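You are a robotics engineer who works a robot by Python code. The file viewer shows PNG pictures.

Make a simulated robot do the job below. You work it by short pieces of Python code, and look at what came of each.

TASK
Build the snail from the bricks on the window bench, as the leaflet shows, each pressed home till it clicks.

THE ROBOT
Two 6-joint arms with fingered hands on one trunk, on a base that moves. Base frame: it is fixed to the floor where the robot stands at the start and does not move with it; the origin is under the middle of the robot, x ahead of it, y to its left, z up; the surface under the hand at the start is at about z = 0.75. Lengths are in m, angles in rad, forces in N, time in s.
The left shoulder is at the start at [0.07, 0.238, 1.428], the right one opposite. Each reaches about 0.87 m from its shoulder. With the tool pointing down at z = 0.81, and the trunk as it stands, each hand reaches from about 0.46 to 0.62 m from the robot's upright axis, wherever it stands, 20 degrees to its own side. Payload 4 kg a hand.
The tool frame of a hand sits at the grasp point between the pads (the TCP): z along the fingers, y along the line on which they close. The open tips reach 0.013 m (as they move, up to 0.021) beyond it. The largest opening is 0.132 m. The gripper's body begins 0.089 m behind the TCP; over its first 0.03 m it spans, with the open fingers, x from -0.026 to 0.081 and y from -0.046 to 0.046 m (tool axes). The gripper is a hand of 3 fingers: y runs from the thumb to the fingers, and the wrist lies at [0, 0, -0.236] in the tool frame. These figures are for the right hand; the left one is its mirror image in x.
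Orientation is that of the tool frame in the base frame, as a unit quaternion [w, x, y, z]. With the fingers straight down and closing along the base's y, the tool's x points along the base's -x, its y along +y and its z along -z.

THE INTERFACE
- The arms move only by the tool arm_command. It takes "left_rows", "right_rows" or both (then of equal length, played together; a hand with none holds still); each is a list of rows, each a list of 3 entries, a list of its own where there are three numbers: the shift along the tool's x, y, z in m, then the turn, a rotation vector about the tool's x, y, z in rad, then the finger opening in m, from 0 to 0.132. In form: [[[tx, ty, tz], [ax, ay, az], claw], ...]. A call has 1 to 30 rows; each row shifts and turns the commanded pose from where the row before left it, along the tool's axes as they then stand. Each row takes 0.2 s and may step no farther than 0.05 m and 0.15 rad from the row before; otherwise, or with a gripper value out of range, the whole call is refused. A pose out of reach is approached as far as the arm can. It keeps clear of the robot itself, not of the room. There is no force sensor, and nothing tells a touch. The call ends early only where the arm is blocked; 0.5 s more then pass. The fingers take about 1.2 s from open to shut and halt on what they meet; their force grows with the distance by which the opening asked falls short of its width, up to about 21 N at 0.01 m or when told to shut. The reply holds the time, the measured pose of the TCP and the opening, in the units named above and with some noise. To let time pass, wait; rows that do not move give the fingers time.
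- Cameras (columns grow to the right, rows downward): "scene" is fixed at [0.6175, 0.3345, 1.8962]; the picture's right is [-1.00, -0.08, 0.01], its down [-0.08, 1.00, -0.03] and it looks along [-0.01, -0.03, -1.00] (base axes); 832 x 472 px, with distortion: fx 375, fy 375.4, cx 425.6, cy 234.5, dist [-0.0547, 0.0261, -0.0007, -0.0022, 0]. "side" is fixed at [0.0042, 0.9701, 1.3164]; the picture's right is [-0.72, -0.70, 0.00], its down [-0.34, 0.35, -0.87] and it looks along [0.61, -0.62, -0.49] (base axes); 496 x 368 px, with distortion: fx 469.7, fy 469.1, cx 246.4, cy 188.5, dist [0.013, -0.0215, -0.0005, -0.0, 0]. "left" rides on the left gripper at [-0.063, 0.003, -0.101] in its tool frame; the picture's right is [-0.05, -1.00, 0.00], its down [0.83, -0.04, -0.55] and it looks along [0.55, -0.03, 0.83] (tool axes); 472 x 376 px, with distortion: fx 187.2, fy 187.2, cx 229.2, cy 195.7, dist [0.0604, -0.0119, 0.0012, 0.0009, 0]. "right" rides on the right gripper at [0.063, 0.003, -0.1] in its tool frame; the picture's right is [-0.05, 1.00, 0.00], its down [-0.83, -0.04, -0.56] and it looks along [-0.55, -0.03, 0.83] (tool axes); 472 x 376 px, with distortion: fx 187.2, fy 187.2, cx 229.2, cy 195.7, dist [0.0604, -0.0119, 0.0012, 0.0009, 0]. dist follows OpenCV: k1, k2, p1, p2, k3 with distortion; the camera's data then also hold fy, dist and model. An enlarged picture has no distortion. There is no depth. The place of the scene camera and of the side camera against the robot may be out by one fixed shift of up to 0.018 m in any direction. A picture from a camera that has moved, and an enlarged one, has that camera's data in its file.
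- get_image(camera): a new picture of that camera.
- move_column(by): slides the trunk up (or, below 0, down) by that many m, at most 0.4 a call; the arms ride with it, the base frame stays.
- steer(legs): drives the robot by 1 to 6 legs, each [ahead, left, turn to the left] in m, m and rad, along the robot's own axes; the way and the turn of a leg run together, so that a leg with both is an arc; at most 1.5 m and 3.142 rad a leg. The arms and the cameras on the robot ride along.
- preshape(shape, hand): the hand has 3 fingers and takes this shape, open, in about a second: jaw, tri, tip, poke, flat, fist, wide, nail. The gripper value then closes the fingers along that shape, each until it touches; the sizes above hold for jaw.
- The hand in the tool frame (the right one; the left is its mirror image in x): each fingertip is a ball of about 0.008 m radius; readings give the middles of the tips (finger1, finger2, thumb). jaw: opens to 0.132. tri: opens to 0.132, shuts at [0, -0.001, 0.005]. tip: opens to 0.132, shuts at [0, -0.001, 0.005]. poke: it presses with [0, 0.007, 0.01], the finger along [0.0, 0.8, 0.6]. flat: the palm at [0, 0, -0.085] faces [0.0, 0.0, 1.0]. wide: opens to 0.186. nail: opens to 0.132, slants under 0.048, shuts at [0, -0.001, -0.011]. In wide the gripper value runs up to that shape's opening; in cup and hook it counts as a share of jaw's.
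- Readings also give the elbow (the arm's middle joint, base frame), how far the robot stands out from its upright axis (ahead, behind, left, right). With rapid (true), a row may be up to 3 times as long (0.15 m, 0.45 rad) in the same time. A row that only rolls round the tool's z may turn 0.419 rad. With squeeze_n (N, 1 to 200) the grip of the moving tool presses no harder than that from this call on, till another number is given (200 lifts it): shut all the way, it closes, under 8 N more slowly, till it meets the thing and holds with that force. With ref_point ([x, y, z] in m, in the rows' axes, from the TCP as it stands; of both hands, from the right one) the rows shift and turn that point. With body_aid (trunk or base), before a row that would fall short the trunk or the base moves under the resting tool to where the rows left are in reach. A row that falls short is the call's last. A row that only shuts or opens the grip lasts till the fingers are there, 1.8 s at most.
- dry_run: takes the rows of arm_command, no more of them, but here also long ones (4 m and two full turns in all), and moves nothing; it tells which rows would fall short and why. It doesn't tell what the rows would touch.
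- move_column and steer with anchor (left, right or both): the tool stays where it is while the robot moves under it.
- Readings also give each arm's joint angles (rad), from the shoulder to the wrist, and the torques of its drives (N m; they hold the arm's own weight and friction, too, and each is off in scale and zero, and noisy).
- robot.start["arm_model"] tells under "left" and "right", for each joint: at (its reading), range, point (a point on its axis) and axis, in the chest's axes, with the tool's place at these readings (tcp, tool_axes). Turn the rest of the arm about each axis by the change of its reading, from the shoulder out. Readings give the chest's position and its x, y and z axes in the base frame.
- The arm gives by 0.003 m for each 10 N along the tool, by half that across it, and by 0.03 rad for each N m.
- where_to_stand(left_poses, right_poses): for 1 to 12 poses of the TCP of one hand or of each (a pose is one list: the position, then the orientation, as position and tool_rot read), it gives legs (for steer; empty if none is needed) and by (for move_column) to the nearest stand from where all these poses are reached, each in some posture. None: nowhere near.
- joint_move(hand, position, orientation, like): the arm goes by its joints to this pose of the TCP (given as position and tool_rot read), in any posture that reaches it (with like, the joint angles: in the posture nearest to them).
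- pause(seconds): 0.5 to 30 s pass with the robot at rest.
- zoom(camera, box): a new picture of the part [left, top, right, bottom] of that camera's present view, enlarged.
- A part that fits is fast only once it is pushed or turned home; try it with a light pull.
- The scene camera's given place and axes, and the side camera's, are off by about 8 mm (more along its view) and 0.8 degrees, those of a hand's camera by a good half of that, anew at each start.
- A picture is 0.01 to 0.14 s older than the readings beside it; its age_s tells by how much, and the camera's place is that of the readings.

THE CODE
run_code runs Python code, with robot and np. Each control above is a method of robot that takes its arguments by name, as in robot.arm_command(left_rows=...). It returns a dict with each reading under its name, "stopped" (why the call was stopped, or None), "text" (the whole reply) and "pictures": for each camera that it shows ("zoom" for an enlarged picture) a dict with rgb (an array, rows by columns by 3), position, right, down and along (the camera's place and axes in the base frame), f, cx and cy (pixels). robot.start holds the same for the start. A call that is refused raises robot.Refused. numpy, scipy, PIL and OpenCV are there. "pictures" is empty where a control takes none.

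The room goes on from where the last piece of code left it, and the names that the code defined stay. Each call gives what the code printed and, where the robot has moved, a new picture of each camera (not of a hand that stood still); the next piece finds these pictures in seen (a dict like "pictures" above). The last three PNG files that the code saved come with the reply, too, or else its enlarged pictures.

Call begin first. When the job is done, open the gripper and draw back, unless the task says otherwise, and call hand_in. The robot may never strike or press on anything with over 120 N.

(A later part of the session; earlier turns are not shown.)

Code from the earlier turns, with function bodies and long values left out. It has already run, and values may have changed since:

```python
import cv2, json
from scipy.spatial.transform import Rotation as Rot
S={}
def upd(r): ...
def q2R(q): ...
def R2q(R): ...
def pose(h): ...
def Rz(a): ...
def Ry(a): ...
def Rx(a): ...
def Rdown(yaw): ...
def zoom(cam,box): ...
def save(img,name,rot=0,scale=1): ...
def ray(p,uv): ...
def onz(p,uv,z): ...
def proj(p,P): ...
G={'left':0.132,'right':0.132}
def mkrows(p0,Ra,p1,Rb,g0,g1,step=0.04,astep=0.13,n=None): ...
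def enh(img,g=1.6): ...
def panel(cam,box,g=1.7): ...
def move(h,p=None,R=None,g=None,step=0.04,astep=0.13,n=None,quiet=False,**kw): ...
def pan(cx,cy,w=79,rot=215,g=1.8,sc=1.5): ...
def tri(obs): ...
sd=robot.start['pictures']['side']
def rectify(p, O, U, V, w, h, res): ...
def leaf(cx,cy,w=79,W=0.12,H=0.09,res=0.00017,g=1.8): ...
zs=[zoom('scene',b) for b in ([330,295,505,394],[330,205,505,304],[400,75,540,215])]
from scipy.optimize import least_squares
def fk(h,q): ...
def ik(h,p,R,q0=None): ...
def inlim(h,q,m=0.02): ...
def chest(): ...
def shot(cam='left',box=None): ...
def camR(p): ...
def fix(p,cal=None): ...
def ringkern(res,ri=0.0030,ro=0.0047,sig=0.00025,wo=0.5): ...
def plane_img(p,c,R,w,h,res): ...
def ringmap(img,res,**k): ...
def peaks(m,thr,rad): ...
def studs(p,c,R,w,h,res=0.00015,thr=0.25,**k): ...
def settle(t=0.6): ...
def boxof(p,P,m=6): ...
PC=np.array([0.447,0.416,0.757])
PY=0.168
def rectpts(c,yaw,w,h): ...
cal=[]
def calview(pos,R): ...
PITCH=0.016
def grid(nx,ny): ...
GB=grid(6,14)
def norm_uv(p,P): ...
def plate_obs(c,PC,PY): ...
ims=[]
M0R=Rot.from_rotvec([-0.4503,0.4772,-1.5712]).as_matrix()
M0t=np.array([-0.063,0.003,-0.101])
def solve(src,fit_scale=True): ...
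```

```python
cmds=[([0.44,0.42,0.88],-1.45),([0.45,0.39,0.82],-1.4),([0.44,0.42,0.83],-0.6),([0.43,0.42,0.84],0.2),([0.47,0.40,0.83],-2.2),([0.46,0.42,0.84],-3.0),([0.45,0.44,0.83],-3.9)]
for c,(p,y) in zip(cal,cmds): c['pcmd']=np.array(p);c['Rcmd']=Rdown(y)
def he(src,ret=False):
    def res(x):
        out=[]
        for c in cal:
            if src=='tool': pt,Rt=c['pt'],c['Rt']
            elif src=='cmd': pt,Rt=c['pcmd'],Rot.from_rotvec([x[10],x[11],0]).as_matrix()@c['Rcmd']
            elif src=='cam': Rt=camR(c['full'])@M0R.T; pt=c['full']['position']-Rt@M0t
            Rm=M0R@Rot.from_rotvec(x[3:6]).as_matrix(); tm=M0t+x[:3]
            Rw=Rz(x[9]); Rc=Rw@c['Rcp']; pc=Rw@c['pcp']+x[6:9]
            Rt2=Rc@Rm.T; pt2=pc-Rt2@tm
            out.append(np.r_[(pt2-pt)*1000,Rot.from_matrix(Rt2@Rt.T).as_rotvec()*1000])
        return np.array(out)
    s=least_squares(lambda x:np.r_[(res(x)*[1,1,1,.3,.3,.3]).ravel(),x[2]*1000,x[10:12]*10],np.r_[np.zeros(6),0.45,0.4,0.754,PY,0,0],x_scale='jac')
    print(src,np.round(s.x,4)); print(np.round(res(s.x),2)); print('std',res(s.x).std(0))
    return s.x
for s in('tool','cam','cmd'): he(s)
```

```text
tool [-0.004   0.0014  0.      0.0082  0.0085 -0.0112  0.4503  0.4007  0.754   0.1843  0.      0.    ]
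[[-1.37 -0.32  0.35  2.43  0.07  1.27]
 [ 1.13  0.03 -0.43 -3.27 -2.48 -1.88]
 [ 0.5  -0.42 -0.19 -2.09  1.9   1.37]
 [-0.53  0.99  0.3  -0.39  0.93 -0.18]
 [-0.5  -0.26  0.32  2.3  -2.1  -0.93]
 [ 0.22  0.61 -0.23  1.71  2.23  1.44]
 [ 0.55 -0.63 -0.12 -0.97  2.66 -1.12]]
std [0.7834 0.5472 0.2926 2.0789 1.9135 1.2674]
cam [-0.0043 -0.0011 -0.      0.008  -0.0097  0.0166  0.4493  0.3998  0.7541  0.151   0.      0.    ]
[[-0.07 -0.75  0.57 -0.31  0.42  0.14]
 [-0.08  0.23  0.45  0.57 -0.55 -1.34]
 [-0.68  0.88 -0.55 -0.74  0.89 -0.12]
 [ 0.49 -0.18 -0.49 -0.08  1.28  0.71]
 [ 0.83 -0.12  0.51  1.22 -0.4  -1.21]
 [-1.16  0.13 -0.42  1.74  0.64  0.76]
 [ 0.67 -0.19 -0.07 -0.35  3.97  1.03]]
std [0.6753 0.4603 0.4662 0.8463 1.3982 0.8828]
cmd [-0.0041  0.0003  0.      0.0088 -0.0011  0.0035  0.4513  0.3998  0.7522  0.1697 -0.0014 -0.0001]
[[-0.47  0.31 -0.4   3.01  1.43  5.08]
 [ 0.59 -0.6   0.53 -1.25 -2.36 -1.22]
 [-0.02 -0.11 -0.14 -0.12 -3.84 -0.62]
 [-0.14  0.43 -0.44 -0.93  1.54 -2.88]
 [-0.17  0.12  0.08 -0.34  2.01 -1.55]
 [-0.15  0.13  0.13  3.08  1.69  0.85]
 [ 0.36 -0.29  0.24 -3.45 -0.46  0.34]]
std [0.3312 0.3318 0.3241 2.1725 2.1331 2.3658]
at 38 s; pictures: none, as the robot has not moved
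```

```python
PC=np.array([0.4503,0.400,0.754]); PY=0.169
def calview2(pos,R):
    n=len(cal); calview(pos,R)
    if len(cal)>n: cal[-1]['pcmd']=np.array(pos); cal[-1]['Rcmd']=R
r=move('left',[0.45,0.42,0.87],Rdown(-2.6))
calview2([0.47,0.30,0.85],Rdown(-1.4))
calview2([0.42,0.50,0.88],Rdown(-1.4))
calview2([0.45,0.42,0.85],Rdown(-1.4)@Ry(-0.45))
calview2([0.45,0.40,0.84],Rdown(-1.4)@Ry(0.35))
calview2([0.47,0.38,0.87],Rdown(-1.4)@Rx(0.35))
calview2([0.42,0.38,0.87],Rdown(-1.4)@Rx(-0.3))
r=move('left',[0.45,0.39,0.83],Rdown(-1.4))
save(np.hstack([c['full']['rgb'][::2,::2] for c in cal[7:]]),'a.png')
```

```text
left at [0.4479 0.4207 0.873 ] err mm [-2.1  0.7  3. ] rot err [ 0.003  0.005 -0.001] grip 0.1323 t 40.3
left at [0.4709 0.3004 0.8509] err mm [0.9 0.4 0.9] rot err [ 0.001  0.002 -0.004] grip 0.1323 t 42.8
   mount [-0.0639  0.0018 -0.1013] [-0.4492  0.4764 -1.5718]
left at [0.4185 0.4999 0.882 ] err mm [-1.5 -0.1  2. ] rot err [-0.     0.003 -0.008] grip 0.1323 t 46.1
   mount [-0.0632  0.0038 -0.0993] [-0.4521  0.4764 -1.5714]
left at [0.4503 0.42   0.8506] err mm [0.3 0.  0.6] rot err [-0.004  0.002 -0.001] grip 0.1323 t 49.0
   mount [-0.0619  0.0015 -0.1012] [-0.4505  0.4773 -1.5732]
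left at [0.449  0.3997 0.8424] err mm [-1.  -0.3  2.4] rot err [ 0.004 -0.003 -0.003] grip 0.1323 t 51.8
   mount [-0.0638  0.0031 -0.1013] [-0.4519  0.4767 -1.5702]
left at [0.4675 0.3807 0.8722] err mm [-2.5  0.7  2.2] rot err [ 0.002  0.002 -0.002] grip 0.1323 t 54.0
   mount [-0.0628  0.0032 -0.0996] [-0.4488  0.4769 -1.572 ]
left at [0.4183 0.3796 0.8707] err mm [-1.7 -0.4  0.7] rot err [ 0.003 -0.002  0.   ] grip 0.1323 t 56.5
   mount [-0.0619  0.0042 -0.1018] [-0.4512  0.4757 -1.5714]
left at [0.4498 0.3892 0.8312] err mm [-0.2 -0.8  1.2] rot err [-0.004  0.001 -0.002] grip 0.1323 t 58.5
at 59 s; pictures: scene, left, side, a.png
```

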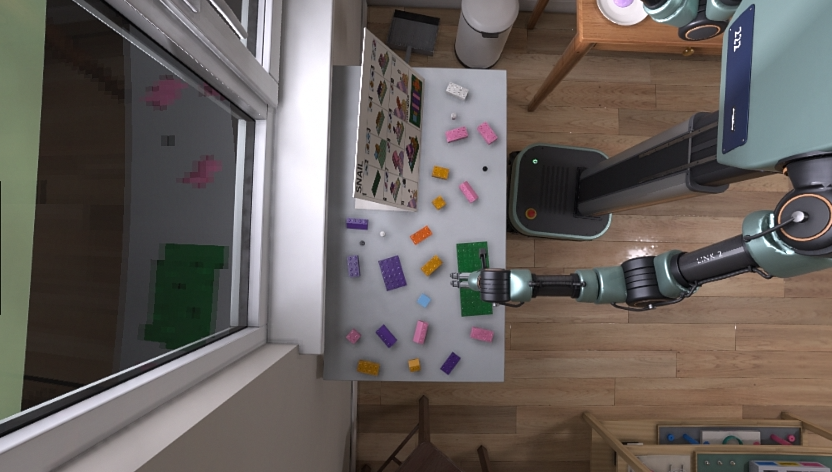

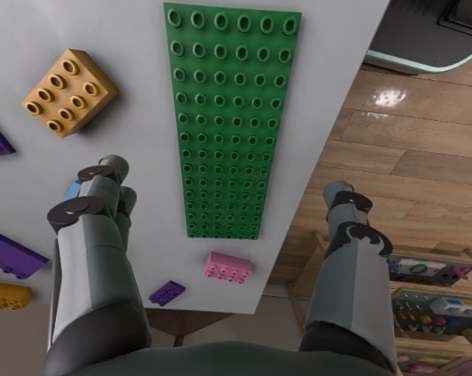

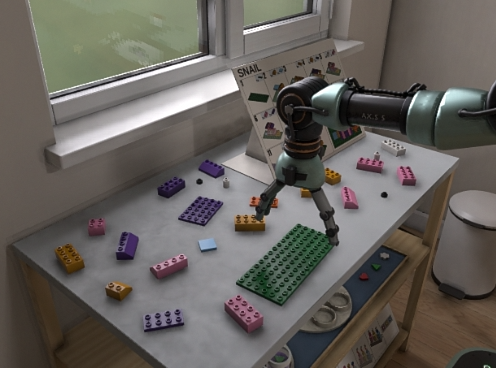

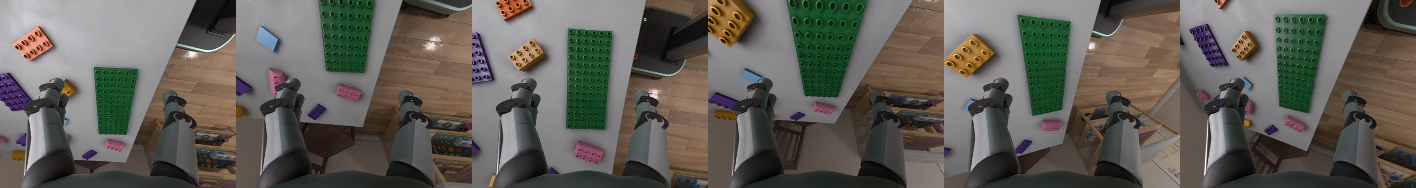

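```python
MT=M0t+np.array([-0.0041,0.0003,0]); MR=M0R@Rot.from_rotvec([0.0085,-0.001,0.003]).as_matrix()
def setcam(p,pt,Rt):
    q=dict(p); q['position']=pt+Rt@MT; q['right'],q['down'],q['along']=(Rt@MR).T; return q
for c in cal[7:]:
    c2=dict(views=[setcam(v,c['pt'],c['Rt']) for v in c['views']])
    L,N=plate_obs(c2,PC,PY); L=L[:,:2]
    off=np.angle(np.exp(2j*np.pi*(L/PITCH-0.5)).mean(0))/2/np.pi*PITCH
    g=np.c_[np.round((L-off)/PITCH-0.5)+0.5,np.zeros(len(L))]
    ok=(np.linalg.norm(g[:,:2]*PITCH+off-L,axis=1)<0.0015)&(abs(g[:,0])<3)&(abs(g[:,1])<7)
    c['g']=g[ok];c['N']=N[ok]
    ok,rv,tv=cv2.solvePnP(c['g']*PITCH,c['N'].copy(),np.eye(3),None)
    Rp=cv2.Rodrigues(rv)[0]; X=c['g']*PITCH@Rp.T+tv.ravel()
    print(len(c['g']),off*1000,'rms mm',np.sqrt((((X[:,:2]/X[:,2:]-c['N'])*X[:,2:])**2).mean())*1000)
    c['Rcp']=Rp.T;c['pcp']=-Rp.T@tv.ravel()
def he(src):
    def res(x):
        out=[]
        for c in cal:
            if src=='tool': pt,Rt=c['pt'],c['Rt']
            elif src=='cmd': pt,Rt=c['pcmd'],Rot.from_rotvec([x[10],x[11],0]).as_matrix()@c['Rcmd']
            else:
                Rt=camR(c['full'])@M0R.T; pt=c['full']['position']-Rt@M0t
                if src=='avg': pt=(pt+c['pt'])/2; Rt=Rot.from_matrix([Rt,c['Rt']]).mean().as_matrix()
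            Rm=M0R@Rot.from_rotvec(x[3:6]).as_matrix(); tm=M0t+x[:3]
            Rw=Rz(x[9]); Rc=Rw@c['Rcp']; pc=Rw@c['pcp']*(1+x[12])+x[6:9]
            Rt2=Rc@Rm.T; pt2=pc-Rt2@tm
            out.append(np.r_[(pt2-pt)*1000,Rot.from_matrix(Rt2@Rt.T).as_rotvec()*1000])
        return np.array(out)
    s=least_squares(lambda x:np.r_[(res(x)*[1,1,1,.3,.3,.3]).ravel(),x[10:12]*10,x[12]*FS],np.r_[np.zeros(6),0.45,0.4,0.754,PY,0,0,0],x_scale='jac')
    print(src,np.round(s.x,4)); print('  std',res(s.x).std(0))
    return s.x
for FS in (1,1e5):
    X={s:he(s) for s in('tool','cam','avg','cmd')}
```

```text
90 [1.0214 0.3471] rms mm 0.03838393738800588
42 [-1.68   -0.1721] rms mm 0.03224128399698627
85 [ 0.3689 -3.0234] rms mm 0.038156388164672685
115 [-1.3881  3.5735] rms mm 0.10640193045051281
88 [-2.7181  0.5751] rms mm 0.03953442317081087
85 [ 0.845  -0.3511] rms mm 0.05815022943743718
tool [-0.0042  0.0008 -0.007   0.0081  0.002  -0.0015  0.4501  0.4004  0.7607  0.1724  0.      0.      0.002 ]
  std [0.8056 0.5802 0.3722 2.0661 1.5242 1.1698]
cam [-0.0043  0.0001 -0.0062  0.008   0.      0.0023  0.4495  0.3998  0.7601  0.1682  0.      0.      0.0003]
  std [0.625  0.4458 0.695  0.9338 1.4334 0.8305]
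avg [-0.0043  0.0005 -0.0066  0.0081  0.001   0.0004  0.4498  0.4001  0.7604  0.1703  0.      0.      0.0011]
  std [0.4692 0.2917 0.432  1.3591 1.373  0.834 ]
cmd [-0.0044  0.0007 -0.0063  0.0079  0.0009 -0.0006  0.4513  0.3998  0.7581  0.1743 -0.0005  0.0002  0.0033]
  std [0.649  0.3541 0.4191 2.3161 2.4651 2.7023]
tool [-0.004   0.0008 -0.0068  0.0081  0.002  -0.0015  0.4501  0.4004  0.7608  0.1724  0.      0.      0.    ]
  std [0.8165 0.5757 0.3684 2.0656 1.5238 1.1698]
cam [-0.0043  0.0001 -0.0061  0.008   0.      0.0023  0.4495  0.3998  0.7601  0.1682  0.      0.      0.    ]
  std [0.6244 0.4491 0.6935 0.9338 1.4334 0.8305]
avg [-0.0042  0.0005 -0.0064  0.0081  0.001   0.0004  0.4498  0.4001  0.7605  0.1703  0.      0.      0.    ]
  std [0.4727 0.3    0.4259 1.3589 1.373  0.834 ]
cmd [-0.0041  0.0007 -0.0058  0.0079  0.0009 -0.0006  0.4513  0.3998  0.7583  0.1743 -0.0005  0.0002  0.    ]
  std [0.6394 0.3681 0.4508 2.3162 2.4652 2.7022]
at 59 s; pictures: none, as the robot has not moved
```

```python
MT=M0t+np.array([-0.0042,0.0005,-0.0064]); MR=M0R@Rot.from_rotvec([0.0081,0.001,0.0004]).as_matrix()
PC=np.array([0.4498,0.4001,0.7605]); PY=0.1703
def toolest(p):
    Rt=camR(p)@M0R.T; pt=p['position']-Rt@M0t; p2,R2=pose('left')
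    return (pt+p2)/2, Rot.from_matrix([Rt,R2]).mean().as_matrix()
def view():
    _,p=shot('left'); pt,Rt=toolest(p); q=setcam(p,pt,Rt); q['pt']=pt;q['Rt']=Rt; return q
def zview(full,P,m=6):
    b=boxof(full,P,m); 
    _,p=shot('left',b); q=setcam(p,full['pt'],full['Rt']); q['pt']=full['pt'];q['Rt']=full['Rt']; return q
SH=0.0040; BH=0.0192; PH=0.0064; GAP=0.0001
class Part:
    # local frame: origin bottom centre; slope: studs on +x side, slope falls to -x
    def __init__(s,nx,ny,h,kind='box'):
        s.nx,s.ny,s.h,s.kind=nx,ny,h,kind
        g=grid(nx,ny)*PITCH
        if kind=='slope': g=g[g[:,0]>0]
        if kind=='tile': g=g[:0]
        s.studs=g+[0,0,h+SH]
        a=nx*PITCH/2-GAP;b=ny*PITCH/2-GAP; s.a=a;s.b=b
        if kind=='slope': prof=[(-a,0),(a,0),(a,h),(0,h),(-a,LIP)]
        else: prof=[(-a,0),(a,0),(a,h),(-a,h)]
        n=len(prof); V=np.array([[x,y,z] for y in(-b,b) for x,z in prof])
        F=[list(range(n)),list(range(2*n-1,n-1,-1))]+[[i,i+n,(i+1)%n+n,(i+1)%n] for i in range(n)]
        if kind=='round':
            n=32; t=np.arange(n)*2*np.pi/n; V=np.array([[a*np.cos(u),a*np.sin(u),z] for z in(0,h) for u in t])
            F=[list(range(n)),list(range(n,2*n))]+[[i,(i+1)%n,(i+1)%n+n,i+n] for i in range(n)]
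        s.V=V;s.F=F; c=V.mean(0); s.N=[]
        for f in F:
            nn=np.cross(V[f[1]]-V[f[0]],V[f[2]]-V[f[0]]); nn/=np.linalg.norm(nn)
            s.N.append(nn*np.sign(nn@(V[f[0]]-c)))
        s.E={}
        for k,f in enumerate(F):
            for i in range(len(f)): s.E.setdefault(tuple(sorted((f[i],f[(i+1)%len(f)]))),[]).append(k)
    def edges(s,cam_local):
        vis=[(cam_local-s.V[f[0]])@n>0 for f,n in zip(s.F,s.N)]
        out=[]
        for e,fs in s.E.items():
            if any(vis[k] for k in fs):
                if all(vis[k] for k in fs) and s.N[fs[0]]@s.N[fs[1]]>0.9: continue
                out.append((s.V[e[0]],s.V[e[1]]))
        return out
    def hull(s): return np.vstack([s.V,s.V+[0,0,SH]])
LIP=0.0034
def overlay(p,items,scale=2,g=1.0):
    im=cv2.resize(enh(p['rgb'],g),None,fx=scale,fy=scale,interpolation=cv2.INTER_CUBIC)
    def px(P): return np.round(((proj(p,P)+0.5)*scale-0.5)*16).astype(np.int32)
    t=np.linspace(0,2*np.pi,25); circ=np.c_[np.cos(t),np.sin(t),0*t]
    for it in items:
        pa,c,R=it[:3]; col=it[3] if len(it)>3 else (0,255,255)
        for a,b in pa.edges(R.T@(p['position']-c)):
            cv2.polylines(im,[px(np.linspace(a,b,6)@R.T+c)],False,col,1,cv2.LINE_AA,4)
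        for s_ in pa.studs:
            cv2.polylines(im,[px((s_+circ*0.003)@R.T+c)],False,col,1,cv2.LINE_AA,4)
    return im
def fit_studs(p,pts,c,R,dof='xyyaw',tol=0.004,thr=0.35,verbose=True,iters=2):
    # pts: local stud-top points in one plane. returns c,R
    c=np.array(c,float)
    for it in range(iters):
        mid=(pts.max(0)+pts.min(0))/2; ext=pts.max(0)-pts.min(0)+0.014+2*tol
        P,pk,img=studs(p,c+R@mid,R,ext[0],ext[1],thr=thr,res=0.00012)
        if len(P)==0: return None
        uv=proj(p,P); H,W=p['rgb'].shape[:2]; mg=0.004*p['f']/np.mean((P-p['position'])@p['along'])
        ok=(uv[:,0]>mg)&(uv[:,0]<W-mg)&(uv[:,1]>mg)&(uv[:,1]<H-mg); P=P[ok];pk=pk[ok]
        if len(P)==0: return None
        Wp=pts@R.T+c; D=np.linalg.norm(Wp[:,None]-P[None],axis=2); j=D.argmin(1); ok=D.min(1)<tol
        if ok.sum()==0: return None
        L=pts[ok]; N=norm_uv(p,P[j[ok]]); sc_=pk[j[ok],2]
        free={'xy':[0,1],'xyyaw':[0,1,5],'xyzyaw':[0,1,2,5],'all':[0,1,2,3,4,5]}[dof]
        if len(L)<2: free=[0,1]
        def app(x):
            y=np.zeros(6);y[free]=x; return c+y[:3],Rot.from_rotvec(y[3:]).as_matrix()@R
        def res(x):
            c2,R2=app(x); Wp=L@R2.T+c2; d=(Wp-p['position'])@p['along']
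            return ((norm_uv(p,Wp)-N)*d[:,None]).ravel()*1000
        s=least_squares(res,np.zeros(len(free)),loss='soft_l1',f_scale=0.1,x_scale=0.001)
        c,R=app(s.x); tol=min(tol,0.002)
    rms=np.sqrt((s.fun**2).mean())
    if verbose: print('  studs %d/%d score %.2f rms %.3f'%(len(L),len(pts),sc_.mean(),rms),'c',c,'rv',Rot.from_matrix(R).as_rotvec())
    return c,R,len(L),rms
BASE=Part(6,14,PH); B24=Part(2,4,BH)
settle(); full=view()
z=zview(full,rectpts(PC+Rz(PY)@[0,0.075,0],PY,0.1,0.08))
c,R,_,_=fit_studs(z,BASE.studs,PC-[0,0,PH+SH],Rz(PY),'xyzyaw')
save(overlay(z,[(BASE,c,R)]),'a.png')
zb=zs[1]; yb=onz(zb,np.array([[668,457],[779,411]])/1.5,0.773); print(yb)
cy_=onz(full,[[70,93]],0.773)[0]; print(cy_)
z=zview(full,rectpts(cy_,0,0.08,0.08))
P,pk,img=studs(z,cy_,np.eye(3),0.1,0.1,thr=0.4); print(P)
cc=P.mean(0); u=np.linalg.svd(P-cc)[2][0]; yaw=np.arctan2(u[1],u[0])-np.pi/2
c,R,_,_=fit_studs(z,B24.studs,cc-[0,0,BH+SH],Rz(yaw),'xyzyaw')
save(overlay(z,[(B24,c,R)]),'b.png')
```

```text
studs 36/84 score 0.64 rms 0.012 c [0.4501 0.3999 0.7504] rv [0.     0.     0.1693]
[[0.6059 0.4005 0.773 ]
 [0.5608 0.3775 0.773 ]]
[0.5776 0.3664 0.773 ]
[[0.575  0.349  0.773 ]
 [0.5565 0.359  0.773 ]
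 [0.5633 0.3599 0.773 ]
 [0.5859 0.3607 0.773 ]
 [0.5742 0.3716 0.773 ]
 [0.5969 0.3724 0.773 ]
 [0.5852 0.3833 0.773 ]
 [0.6078 0.3841 0.773 ]
 [0.5961 0.395  0.773 ]]
  studs 8/8 score 0.63 rms 0.020 c [0.5854 0.3719 0.7501] rv [ 0.     0.    -0.752]
at 59 s; pictures: scene, side, a.png, b.png
```

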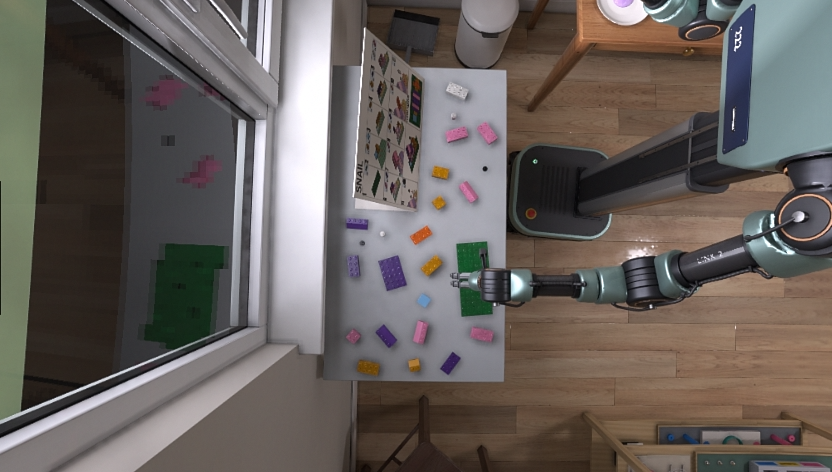

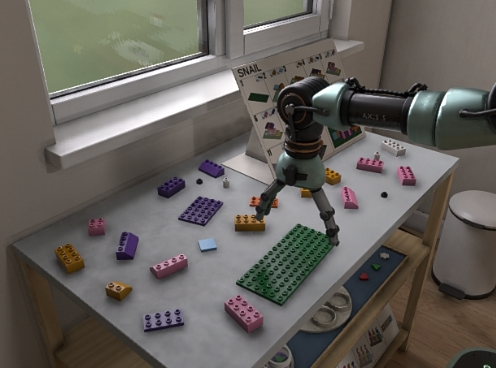

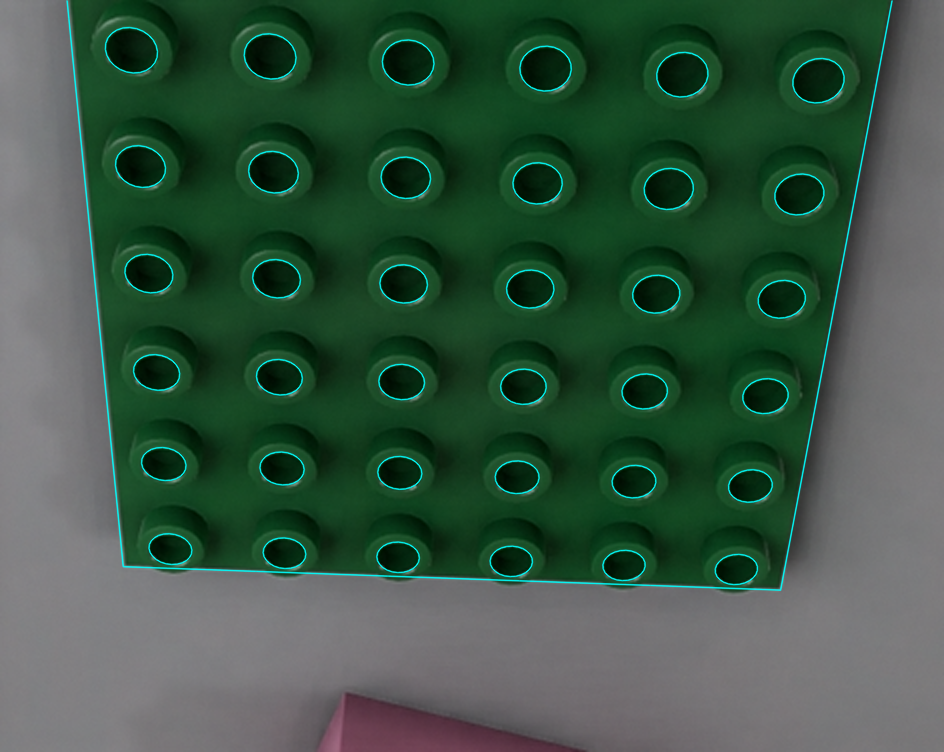

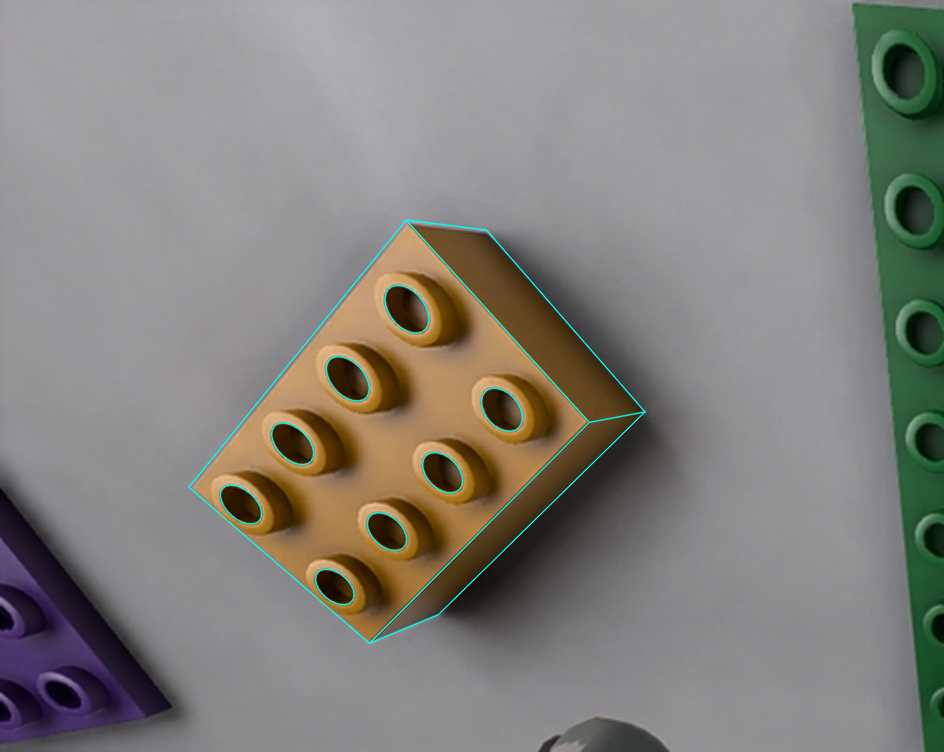

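```python
def shape(s,h='left'):
    r=upd(robot.preshape(shape=s,hand=h)); G[h]=min(S[h+'_grip_width'],0.132); return r
ims=[];ims2=[]
move('left',[0.45,0.39,0.86])
for s in('tri','tip','nail','jaw'):
    shape(s); print(s,S['left_grip_width'],S['left_fingertips'])
    row=[]
    for g in(0.064,0.032,0.016,0.0):
        move('left',g=g,quiet=True); settle(0.5); print('   ',g,S['left_grip_width'],S['left_fingertips'])
        if g in(0.032,0.0):
            row.append(shot('left',[130,120,330,280])[1]['rgb'][::-1,::-1])
        if g==0.032:
            uv=proj(sd,[0.45,0.39,0.9])[0]; row.append(zoom('side',[uv[0]-50,uv[1]-40,uv[0]+50,uv[1]+40])['rgb'][:,:472][:368])
    ims.append(np.hstack([cv2.resize(x,(400,320)) for x in row]))
save(np.vstack(ims),'a.png')
```

```text
left at [0.4493 0.3916 0.8619] err mm [-0.7  1.6  1.9] rot err [ 0.002 -0.001 -0.002] grip 0.1323 t 60.5
tri 0.1323 [[-0.0118, 0.0736, 0.0043], [0.0123, 0.0746, 0.0053], [-0.0002, -0.0751, 0.0036]]
    0.064 0.0635 [[-0.0115, 0.0408, 0.0045], [0.0123, 0.0397, 0.0046], [0.0003, -0.0412, 0.0041]]
    0.032 0.0314 [[-0.0128, 0.0243, 0.0045], [0.0118, 0.024, 0.0054], [0.001, -0.0245, 0.0036]]
    0.016 0.0155 [[-0.0116, 0.0176, 0.006], [0.011, 0.0169, 0.0062], [0.0001, -0.0177, 0.0039]]
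    0.0 0.0 [[-0.0115, -0.0002, 0.0037], [0.0123, 0.001, 0.0038], [0.0001, -0.0019, 0.0014]]
tip 0.132 [[-0.0122, 0.0662, 0.0075], [0.013, 0.0663, 0.0076], [0.0004, -0.0698, 0.0068]]
    0.064 0.064 [[-0.0122, 0.0394, 0.0054], [0.0125, 0.0406, 0.0052], [-0.0004, -0.041, 0.0041]]
    0.032 0.0308 [[-0.0121, 0.0247, 0.0048], [0.0116, 0.0247, 0.0056], [0.0002, -0.025, 0.0043]]
    0.016 0.016 [[-0.0123, 0.016, 0.0048], [0.0119, 0.0158, 0.0053], [0.0, -0.0174, 0.0042]]
    0.0 0.0 [[-0.0119, 0.0011, 0.0043], [0.0124, 0.0008, 0.0043], [0.0001, -0.0033, 0.0026]]
nail 0.1319 [[-0.0121, 0.0699, 0.0071], [0.012, 0.0695, 0.0064], [0.0, -0.0707, 0.0059]]
    0.064 0.0641 [[-0.0114, 0.0387, -0.0001], [0.0115, 0.0388, -0.0001], [-0.0001, -0.0405, -0.0013]]
    0.032 0.0333 [[-0.0122, 0.0243, -0.0109], [0.0112, 0.024, -0.011], [-0.0009, -0.0246, -0.0127]]
    0.016 0.0164 [[-0.0119, 0.0161, -0.0109], [0.0122, 0.0158, -0.0111], [0.0006, -0.0167, -0.0123]]
    0.0 0.0001 [[-0.0127, 0.0013, -0.0136], [0.012, 0.0008, -0.0124], [-0.0002, -0.0044, -0.0139]]
jaw 0.1296 [[-0.0118, 0.066, 0.0072], [0.0121, 0.0669, 0.0069], [-0.0001, -0.0723, 0.0048]]
    0.064 0.0636 [[-0.0119, 0.0407, 0.0055], [0.0122, 0.0396, 0.0047], [-0.0006, -0.0411, 0.0038]]
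    0.032 0.0312 [[-0.0111, 0.0239, 0.0048], [0.0122, 0.025, 0.0055], [-0.0001, -0.0251, 0.0034]]
    0.016 0.014 [[-0.0123, 0.0163, 0.0062], [0.012, 0.0162, 0.006], [-0.0003, -0.0163, 0.0049]]
    0.0 0.0 [[-0.0118, 0.0023, 0.0043], [0.0118, 0.0028, 0.004], [-0.0007, -0.0013, 0.0021]]
at 97 s; pictures: scene, left, side, a.png
```

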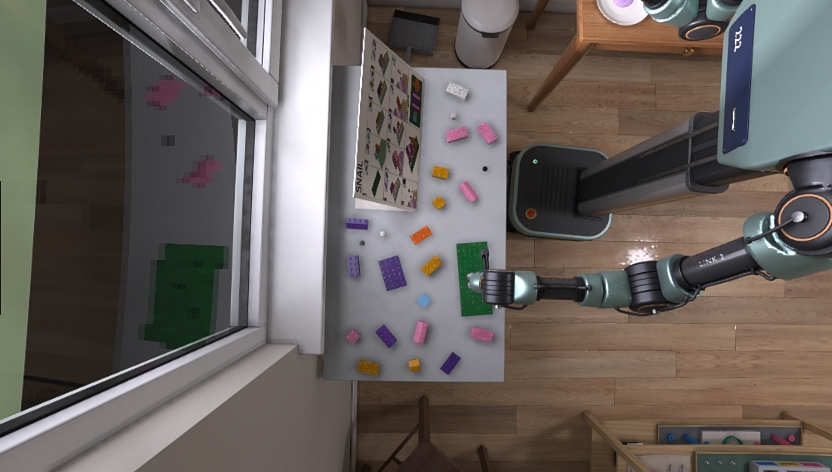

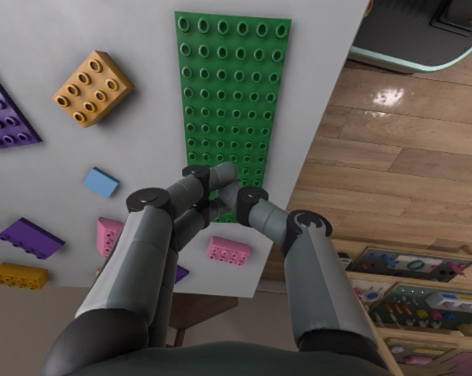

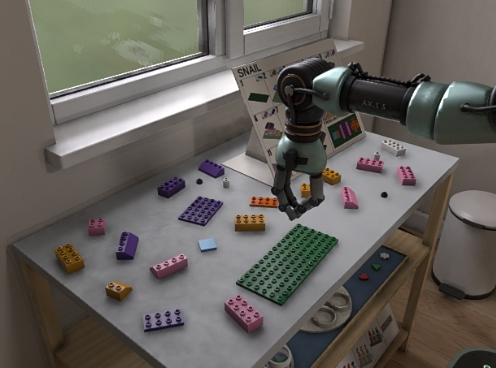

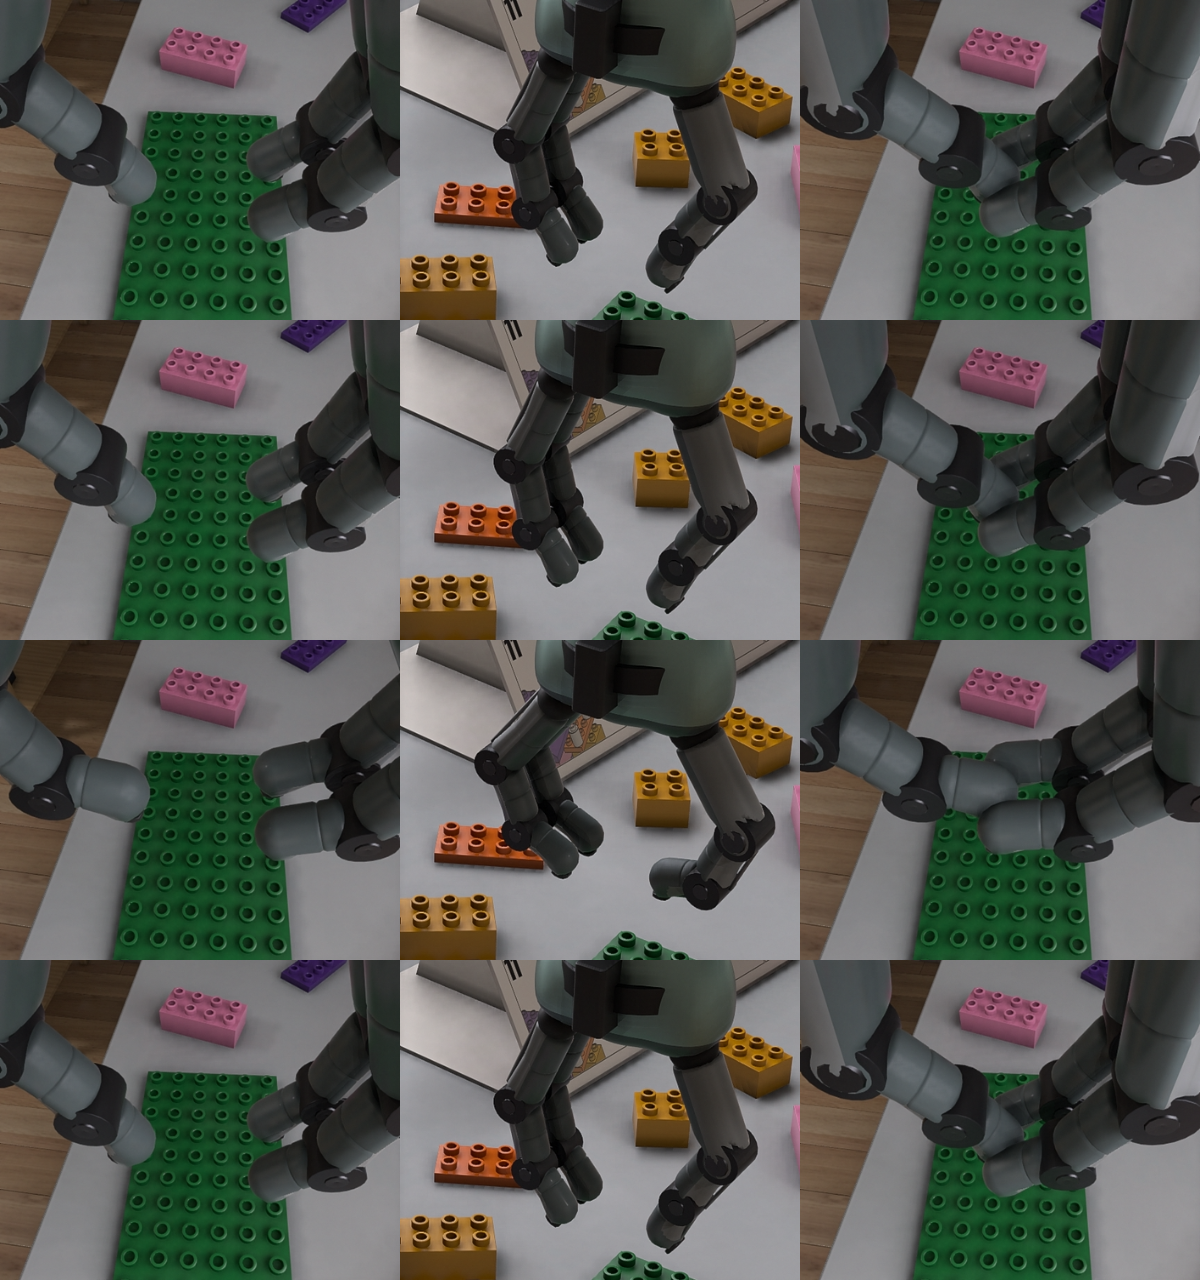

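```python
ZT=0.7502
# correct scene camera using plate studs
zb=zs[1]
P,pk,img=studs(zb,np.array([0.452,0.41,0.7605]),Rz(PY),0.14,0.26,thr=0.35)
L=(P-PC)@Rz(PY); print(len(L),L.min(0),L.max(0))
SOFF=np.array([-(L[:,0].min()+L[:,0].max())/2,-0.104-L[:,1].min(),0])@Rz(PY).T; print(SOFF)
def sp(k,uv,h): return onz(zs[k],np.array(uv)/1.5,ZT+h)+SOFF
def two(k,a,b,h):
    P=sp(k,[a,b],h+SH); return P
parts={}
def add(name,pa,k,a,b,sa,sb):
    P=two(k,a,b,pa.h); la=np.array(sa)*PITCH; lb=np.array(sb)*PITCH
    yaw=np.arctan2(*(P[1]-P[0])[1::-1])-np.arctan2(*(lb-la)[::-1]); yaw=(yaw+np.pi)%(2*np.pi)-np.pi
    c=P.mean(0)-Rz(yaw)@np.r_[(la+lb)/2,0]; c[2]=ZT
    parts[name]=dict(pa=pa,c=c,yaw=yaw); print(name,c,round(yaw,3),'len ratio',round(np.linalg.norm(P[1]-P[0])/np.linalg.norm(lb-la),3))
S22=Part(2,2,BH,'slope');S24=Part(2,4,BH,'slope');T22=Part(2,2,PH,'tile');B22=Part(2,2,BH);B42=Part(4,2,BH);B32=Part(3,2,BH);P64=Part(6,4,PH);P24=Part(2,4,PH);RB=Part(1,1,BH,'round');RP=Part(1,1,PH,'round')
# picture is mirrored in neither axis: right=-x, down=+y
add('yslope',S22,0,(586,530),(624,522),(.5,-.5),(.5,.5))
add('y24far',B42,0,(220,494),(323,556),(1.5,-.5),(-1.5,.5))
add('y24',B42,1,(668,457),(779,411),(1.5,-.5),(-1.5,.5))
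add('p46',P64,1,(365,412),(525,561),(-2.5,-1.5),(2.5,1.5))
add('pink_a',B24,0,(1031,254),(1134,317),(-.5,-1.5),(.5,1.5))
add('pslope_a',S24,0,(348,266),(422,354),(.5,-1.5),(.5,1.5))
add('kslope_a',S24,0,(649,329),(677,217),(.5,-1.5),(.5,1.5))
add('p24',P24,0,(876,433),(838,548),(-.5,-1.5),(.5,1.5))
add('pslope_b',S24,1,(250,120),(136,111),(.5,-1.5),(.5,1.5))
add('orange',P24,1,(591,231),(705,202),(-.5,-1.5),(.5,1.5))
add('white',B24,2,(527,51),(589,106),(-.5,-1.5),(.5,1.5))
add('pink_b',B24,2,(513,299),(596,302),(-.5,-1.5),(.5,1.5))
add('pink_c',B24,2,(698,254),(722,332),(-.5,-1.5),(.5,1.5))
add('y23',B32,2,(448,476),(495,513),(1,-.5),(-1,.5))
add('y22',B22,2,(467,629),(462,666),(-.5,-.5),(.5,.5))
add('kslope_b',S24,2,(582,567),(629,630),(.5,-1.5),(.5,1.5))
for n,pa,k,uv in(('wr_a',RB,1,(373,207)),('br_a',RP,1,(229,271)),('wr_b',RB,2,(541,206)),('br_b',RP,2,(696,476))):
    c=sp(k,[uv],pa.h+SH)[0];c[2]=ZT; parts[n]=dict(pa=pa,c=c,yaw=0.); print(n,c)
P=sp(0,[(618,48),(717,33),(677,90)],PH); c=(P[0]+P[1])/2;c[2]=ZT; parts['tile']=dict(pa=T22,c=c,yaw=np.arctan2(*(P[2]-P[0])[1::-1])); print(parts['tile'])
ims=[]
for k in range(3):
    z=dict(zs[k]); z['position']=z['position']+SOFF
    ims.append(overlay(z,[(v['pa'],v['c'],Rz(v['yaw'])) for v in parts.values()],scale=1))
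save(np.vstack(ims),'a.png')
```

```text
72 [-0.0384 -0.0856  0.    ] [0.0442 0.091  0.    ]
[ 0.0003 -0.0186  0.    ]
yslope [0.6107 0.6729 0.7502] 1.853 len ratio 1.02
y24far [0.7482 0.6908 0.7502] -0.137 len ratio 0.998
y24 [0.5836 0.3703 0.7502] 0.793 len ratio 1.0
p46 [0.6996 0.4025 0.7502] 1.933 len ratio 0.996
pink_a [0.4153 0.565  0.7502] 1.425 len ratio 1.007
pslope_a [0.7025 0.5923 0.7502] 0.784 len ratio 1.007
kslope_a [0.6004 0.5721 0.7502] 2.974 len ratio 1.007
p24 [0.5025 0.6616 0.7502] 0.077 len ratio 1.01
pslope_b [0.8174 0.2624 0.7502] -1.569 len ratio 1.003
orange [0.6227 0.2812 0.7502] 2.222 len ratio 0.992
white [ 0.5469 -0.171   0.7502] 1.242 len ratio 0.998
pink_b [ 0.5386 -0.0351  0.7502] 1.939 len ratio 0.994
pink_c [ 0.445  -0.0475  0.7502] 0.693 len ratio 0.983
y23 [0.5794 0.0867 0.7502] -0.125 len ratio 1.009
y22 [0.5764 0.1793 0.7502] 0.73 len ratio 0.995
kslope_b [0.488  0.1376 0.7502] 0.717 len ratio 0.987
wr_a [0.7386 0.2868 0.7502]
br_a [0.7987 0.3186 0.7502]
wr_b [ 0.5512 -0.0921  0.7502]
br_b [0.4432 0.0616 0.7502]
{'pa': <Part object at 0x7fc1b9dcb820>, 'c': array([0.5982, 0.4784, 0.7502]), 'yaw': np.float64(2.6042672302774785)}
at 97 s; pictures: a.png
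```

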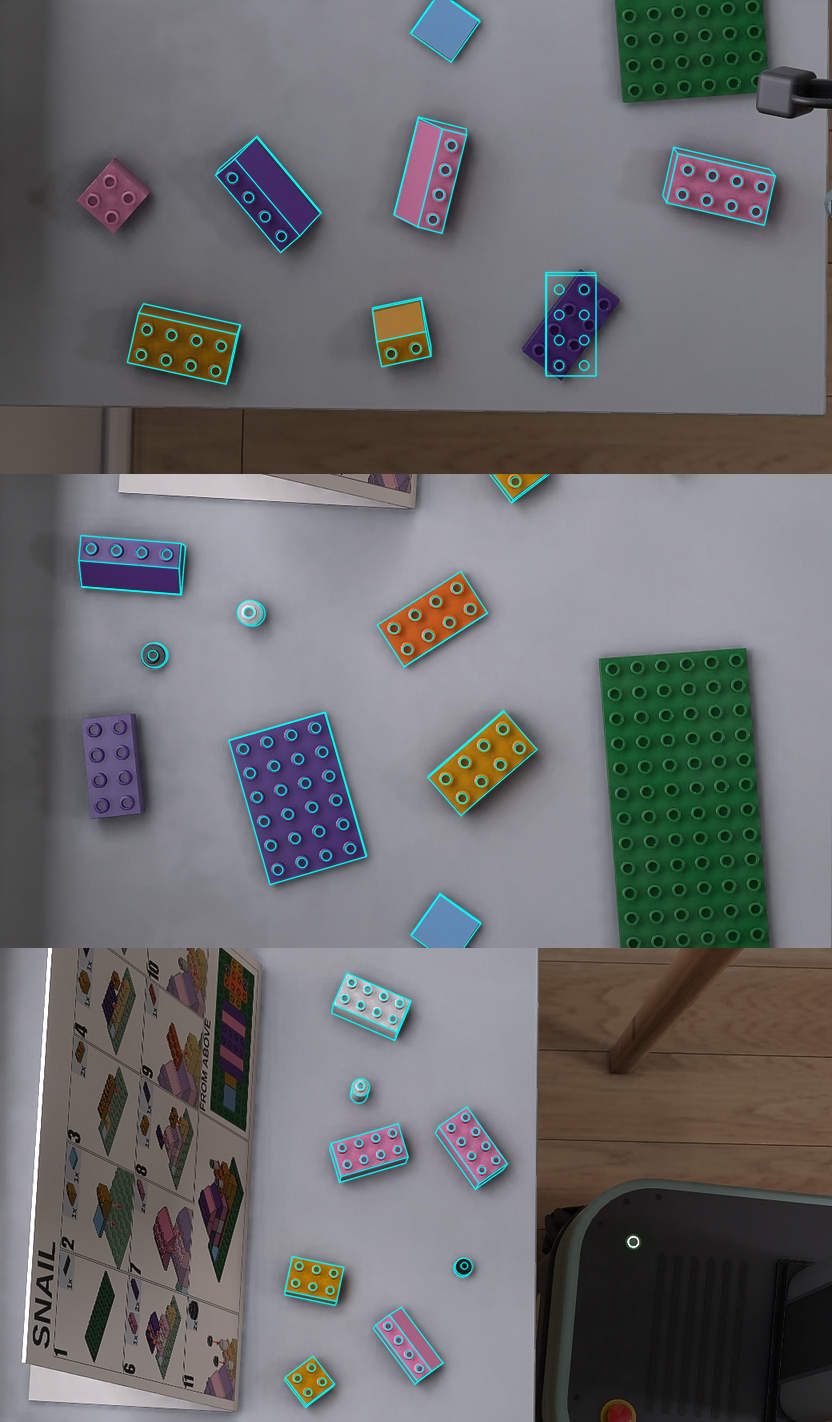

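```python
add('p24',P24,0,(876,433),(838,548),(.5,-1.5),(-.5,1.5))
MY=PY-np.pi/2
def xedge(y): return 0.3935-0.0628*(y+0.259)
def base_clear(st):
    x,y,h=st; pts=np.array([[a*0.155,b*0.145,0] for a in(-1,1) for b in(-1,1)])@Rz(h).T+[x,y,0]
    return (xedge(pts[:,1])-pts[:,0]).min()-0.08
def ik_down(st,cz,p,yaw):
    Rb=Rz(st[2]); pl=Rb.T@(np.array(p)-[st[0],st[1],0])-[0.002,0.001,cz]
    q,e=ik('left',pl,Rdown(-1.57),[0.4,0.4,0,1.3,0.3,-1.6,0.0])
    q[6]+= (yaw-st[2])+1.57
    return q,e
def okq(q,e): return e<1e-4 and q[1]>-0.2 and q[3]>0.35 and abs(q[5])<1.97 and abs(q[6])<2.93 and q[0]>-1.0
for st,cz in(((0.02,0.27,-0.4),1.33),((0.03,0.2,-0.25),1.33),((0.09,0.15,0.063),1.33)):
    print(st,cz,'clear',round(base_clear(st),3))
    for nm,p in(('head',[0.467,0.30,0.81]),('headhi',[0.467,0.30,0.92]),('tail',[0.435,0.48,0.77]),('top',[0.45,0.40,0.92])):
        q,e=ik_down(st,cz,p,MY); print('  ',nm,q,okq(q,e))
    print('   ',[n for n,v in parts.items() if okq(*ik_down(st,cz,v['c']+[0,0,0.012],st[2]-1.3)) and okq(*ik_down(st,cz,v['c']+[0,0,0.09],st[2]-1.3))])
    print('   yslope',ik_down(st,cz,parts['yslope']['c'],1.853))
```

```text
p24 [0.5025 0.6616 0.7502] -0.567 len ratio 1.01
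(0.02, 0.27, -0.4) 1.33 clear 0.056
   head [-0.0441 -0.13    0.      1.8163 -0.1312 -1.7729  0.5384] True
   headhi [ 0.0536 -0.1805  0.      2.0687 -0.2096 -2.1162  0.4706] False
   tail [-0.389   0.5048  0.      1.9098  0.4677 -1.4849  0.7323] True
   top [-0.1237  0.345   0.      2.2384  0.3951 -2.0752  0.8126] False
    ['yslope', 'y24', 'p46', 'kslope_a', 'orange', 'tile']
   yslope (array([ 0.1391,  0.7554,  0.    ,  0.9393,  0.7968, -1.2548,  3.3834]), np.float64(2.3209307133768058e-10))
(0.03, 0.2, -0.25) 1.33 clear 0.062
   head [-0.0481 -0.1185  0.      1.8218 -0.1195 -1.7747  0.3905] True
   headhi [ 0.0503 -0.1648  0.      2.0745 -0.1917 -2.1201  0.3281] False
   tail [-0.315   0.5272  0.      1.8348  0.5025 -1.4886  0.5523] True
   top [-0.091   0.3885  0.      2.1948  0.4424 -2.0565  0.674 ] False
    ['yslope', 'y24', 'kslope_a', 'p24', 'orange', 'tile']
   yslope (array([ 0.4861,  0.648 ,  0.    ,  0.5566,  0.6064, -1.2145,  3.0945]), np.float64(9.409291896312063e-13))
(0.09, 0.15, 0.063) 1.33 clear 0.042
   head [-0.1004 -0.4151  0.      1.8078 -0.4147 -1.6904  0.0119] False
   headhi [-0.0326 -0.5923  0.      2.0599 -0.6407 -1.943  -0.1776] False
   tail [-0.162   0.2523  0.      1.7857  0.2507 -1.6198  0.1607] True
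   top [-0.0165 -0.059   0.      2.1581 -0.0686 -2.1432  0.0692] False
    ['y24', 'pink_a', 'kslope_a', 'p24', 'tile']
   yslope (array([ 0.8463,  0.4021,  0.    ,  0.1874,  0.2962, -1.0859,  2.913 ]), np.float64(0.005648301167653371))
at 97 s; pictures: none, as the robot has not moved
```

```python
def segdist(o,P,a,b):
    # min distance between segments o->P[i] and a->b (sampled)
    d=P-o; L=np.linalg.norm(d,axis=1); u=d/L[:,None]; best=np.full(len(P),9.)
    for s_ in np.linspace(0,1,12):
        q=a+(b-a)*s_-o; t=np.clip(u@q,0,L); best=np.minimum(best,np.linalg.norm(u*t[:,None]-q,axis=1))
    return best
def finger_mask(p,W):
    ok=np.ones(len(W),bool)
    if 'pt' not in p: return ok
    for t in p.get('tips',S['left_fingertips']):
        t=np.array(t); sg=np.sign(t[1]) if abs(t[1])>0.004 else (-1 if abs(t[0])<0.005 else 1)
        k=np.array([t[0],sg*max(0.052,abs(t[1])+0.008),-0.035]); k2=np.array([t[0],sg*0.04,-0.08])
        a,b,c_=[p['pt']+p['Rt']@x for x in(t,k,k2)]
        ok&=segdist(p['position'],W,a,b)>0.0095; ok&=segdist(p['position'],W,(a+b)/2,b)>0.012; ok&=segdist(p['position'],W,b,c_)>0.012
    return ok
def samples(pa,cam,ds=0.0012,studs_=True,edges_=True,nobottom=False):
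    X=[];T=[];K=[]
    if edges_:
        for a,b in pa.edges(cam):
            if nobottom and a[2]<1e-6 and b[2]<1e-6: continue
            L=np.linalg.norm(b-a); t=(b-a)/L
            ss=[L/2] if L<0.0025 else np.arange(0.001,L-0.0009,ds)
            for s_ in ss: X.append(a+t*s_);T.append(t);K.append(0)
        X_=np.array(X); ok=np.ones(len(X_),bool)
        for s_ in pa.studs:
            d=cam-X_
            for zz in np.linspace(s_[2]-SH,s_[2],4):
                tt=(zz-X_[:,2])/d[:,2]; q=X_+d*tt[:,None]
                ok&=~((tt>=0)&(np.linalg.norm(q[:,:2]-s_[:2],axis=1)<0.0056))
        X=list(X_[ok]);T=list(np.array(T)[ok]);K=[0]*len(X)
    if studs_:
        for s_ in pa.studs:
            for u in np.arange(16)*np.pi/8:
                X.append(s_+RI*np.array([np.cos(u),np.sin(u),0]));T.append(np.array([-np.sin(u),np.cos(u),0]));K.append(1)
    return np.array(X),np.array(T),np.array(K)
RI=0.0030
def edge_meas(p,W,Tw,K,rng,Rw):
    img=p.setdefault('_lg',cv2.GaussianBlur(np.log(p['rgb'].astype(np.float32)+15),(0,0),0.7))
    uv=proj(p,W); t=proj(p,W+Tw*1e-4)-uv; t/=np.linalg.norm(t,axis=1)[:,None]; n=np.c_[-t[:,1],t[:,0]]
    out=np.cross(Tw,Rw[:,2]); sg=np.sign(((proj(p,W+out*1e-4)-uv)*n).sum(1)); n[K==1]*=sg[K==1,None]
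    dep=(W-p['position'])@p['along']; ppm=p['f']/dep
    m=int(max(rng*np.median(ppm),2)*2)+2; s_=np.arange(-m,m+1)*0.5
    prof=0
    for o in(-2,-1,0,1,2):
        q=uv[:,None]+n[:,None]*s_[None,:,None]+t[:,None]*o
        prof=prof+cv2.remap(img,q[...,0].astype(np.float32),q[...,1].astype(np.float32),cv2.INTER_LINEAR,borderMode=cv2.BORDER_REPLICATE)/5
    g=(prof[:,2:]-prof[:,:-2]); gm=np.linalg.norm(g,axis=2); gm[K==1]=np.maximum(g[K==1].mean(2),0)*1.7
    ss=s_[1:-1]; w=np.sqrt(gm)*np.exp(-(ss[None]/(rng*ppm[:,None]+1))**2/2)
    ismax=np.zeros_like(gm,bool); ismax[:,1:-1]=(gm[:,1:-1]>=gm[:,2:])&(gm[:,1:-1]>=gm[:,:-2])
    j=np.clip((w*ismax).argmax(1),1,len(ss)-2); i=np.arange(len(j))
    a,b,c_=gm[i,j-1],gm[i,j],gm[i,j+1]; d=ss[j]+0.25*(a-c_)/np.minimum(a-2*b+c_,-1e-9)
    H,Wd=p['rgb'].shape[:2]
    ok=(b>0.018)&ismax[i,j]&(uv[:,0]>4)&(uv[:,0]<Wd-5)&(uv[:,1]>4)&(uv[:,1]<H-5)
    return uv+n*d[:,None],n,ok,np.minimum(b/0.06,1),ppm
def fit_edges(p,pa,c,R,dof='xyyaw',rngs=(0.002,0.001,0.0005,0.0004),verbose=True,prior=None,mask=None,**kw):
    c=np.array(c,float); c0=c.copy(); R00=R.copy()
    free={'xy':[0,1],'xyz':[0,1,2],'xyyaw':[0,1,5],'xyzyaw':[0,1,2,5],'all':[0,1,2,3,4,5],'z':[2],'ztilt':[2,3,4]}[dof]
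    for rng in rngs:
        X,T,K=samples(pa,R.T@(p['position']-c),**kw); W=X@R.T+c
        ok=finger_mask(p,W)
        if mask is not None: ok&=mask(W)
        X,T,K,W=X[ok],T[ok],K[ok],W[ok]
        tg,n,ok,w,ppm=edge_meas(p,W,T@R.T,K,rng,R); ntot=len(X)
        X,tg,n,w,ppm=X[ok],tg[ok],n[ok],w[ok],ppm[ok]
        def app(x):
            y=np.zeros(6);y[free]=x; return c+y[:3],Rot.from_rotvec(y[3:]).as_matrix()@R
        def res(x):
            c2,R2=app(x); return ((proj(p,X@R2.T+c2)-tg)*n).sum(1)/ppm*1000*np.sqrt(w)
        s=least_squares(res,np.zeros(len(free)),loss='cauchy',f_scale=rng*250,x_scale=[0.001 if k<3 else 0.03 for k in free])
        c,R=app(s.x)
    e=np.abs(s.fun/np.sqrt(w)); inl=(e<0.2).sum()/ntot
    if verbose: print('  edges %d inl %.2f med %.3f'%(ntot,inl,np.median(e)),'c',c,'rv',Rot.from_matrix(R).as_rotvec(),'moved',np.round((c-c0)*1000,2))
    return c,R,inl
def mkparts():
    global BASE,B24,S22,S24,T22,B22,B42,B32,P64,P24,RB,RP
    BASE=Part(14,6,PH);B24=Part(2,4,BH);S22=Part(2,2,BH,'slope');S24=Part(2,4,BH,'slope');T22=Part(2,2,PH,'tile');B22=Part(2,2,BH);B42=Part(4,2,BH);B32=Part(3,2,BH);P64=Part(6,4,PH);P24=Part(2,4,PH);RB=Part(1,1,BH,'round');RP=Part(1,1,PH,'round')
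# z is the zoom of the yellow brick taken earlier
zy=z=None
shape('jaw'); move('left',[0.52,0.36,0.82],Rdown(-2.0),g=0.1); settle(); full=view()
v=parts['y24']; zy=zview(full,v['pa'].hull()@Rz(v['yaw']).T+v['c'])
c,R,_,_=fit_studs(zy,B42.studs,v['c'],Rz(v['yaw']),'all')
c,R,_=fit_edges(zy,B42,c,R,'all',edges_=False,rngs=(0.0005,0.0004))
top=c+R@[0,0,BH+SH]
X,T,K=samples(B42,R.T@(zy['position']-c),studs_=False); tg,n,ok,w,ppm=edge_meas(zy,X@R.T+c,T@R.T,K,0.0006,R)
def res(x):
    Y=X.copy(); Y[:,0]*=(0.032-x[0])/B42.a; Y[:,1]*=(0.016-x[0])/B42.b; Y[:,2]=-x[1]-(1-X[:,2]/BH)*x[2]
    return (((proj(zy,Y@R.T+top)-tg)*n).sum(1)/ppm*1000)[ok]
s=least_squares(res,[GAP,SH,BH],loss='cauchy',f_scale=0.1,x_scale=0.001); print('gap,SH,BH',s.x*1000,np.median(abs(s.fun)))
save(overlay(zy,[(B42,c,R)]),'a.png')
```

```text
left at [0.5188 0.3589 0.8206] err mm [-1.2 -1.1  0.6] rot err [-0.002 -0.001 -0.001] grip 0.0953 t 99.7
  studs 8/8 score 0.65 rms 0.019 c [0.5853 0.3721 0.7499] rv [-0.0044 -0.004   0.82  ]
  edges 123 inl 1.00 med 0.038 c [0.5854 0.3723 0.7497] rv [-0.005  -0.004   0.8199] moved [ 0.05  0.13 -0.15]
gap,SH,BH [ 0.2611  4.1931 18.9195] 0.11456486730022161
at 100 s; pictures: scene, left, side, a.png
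```

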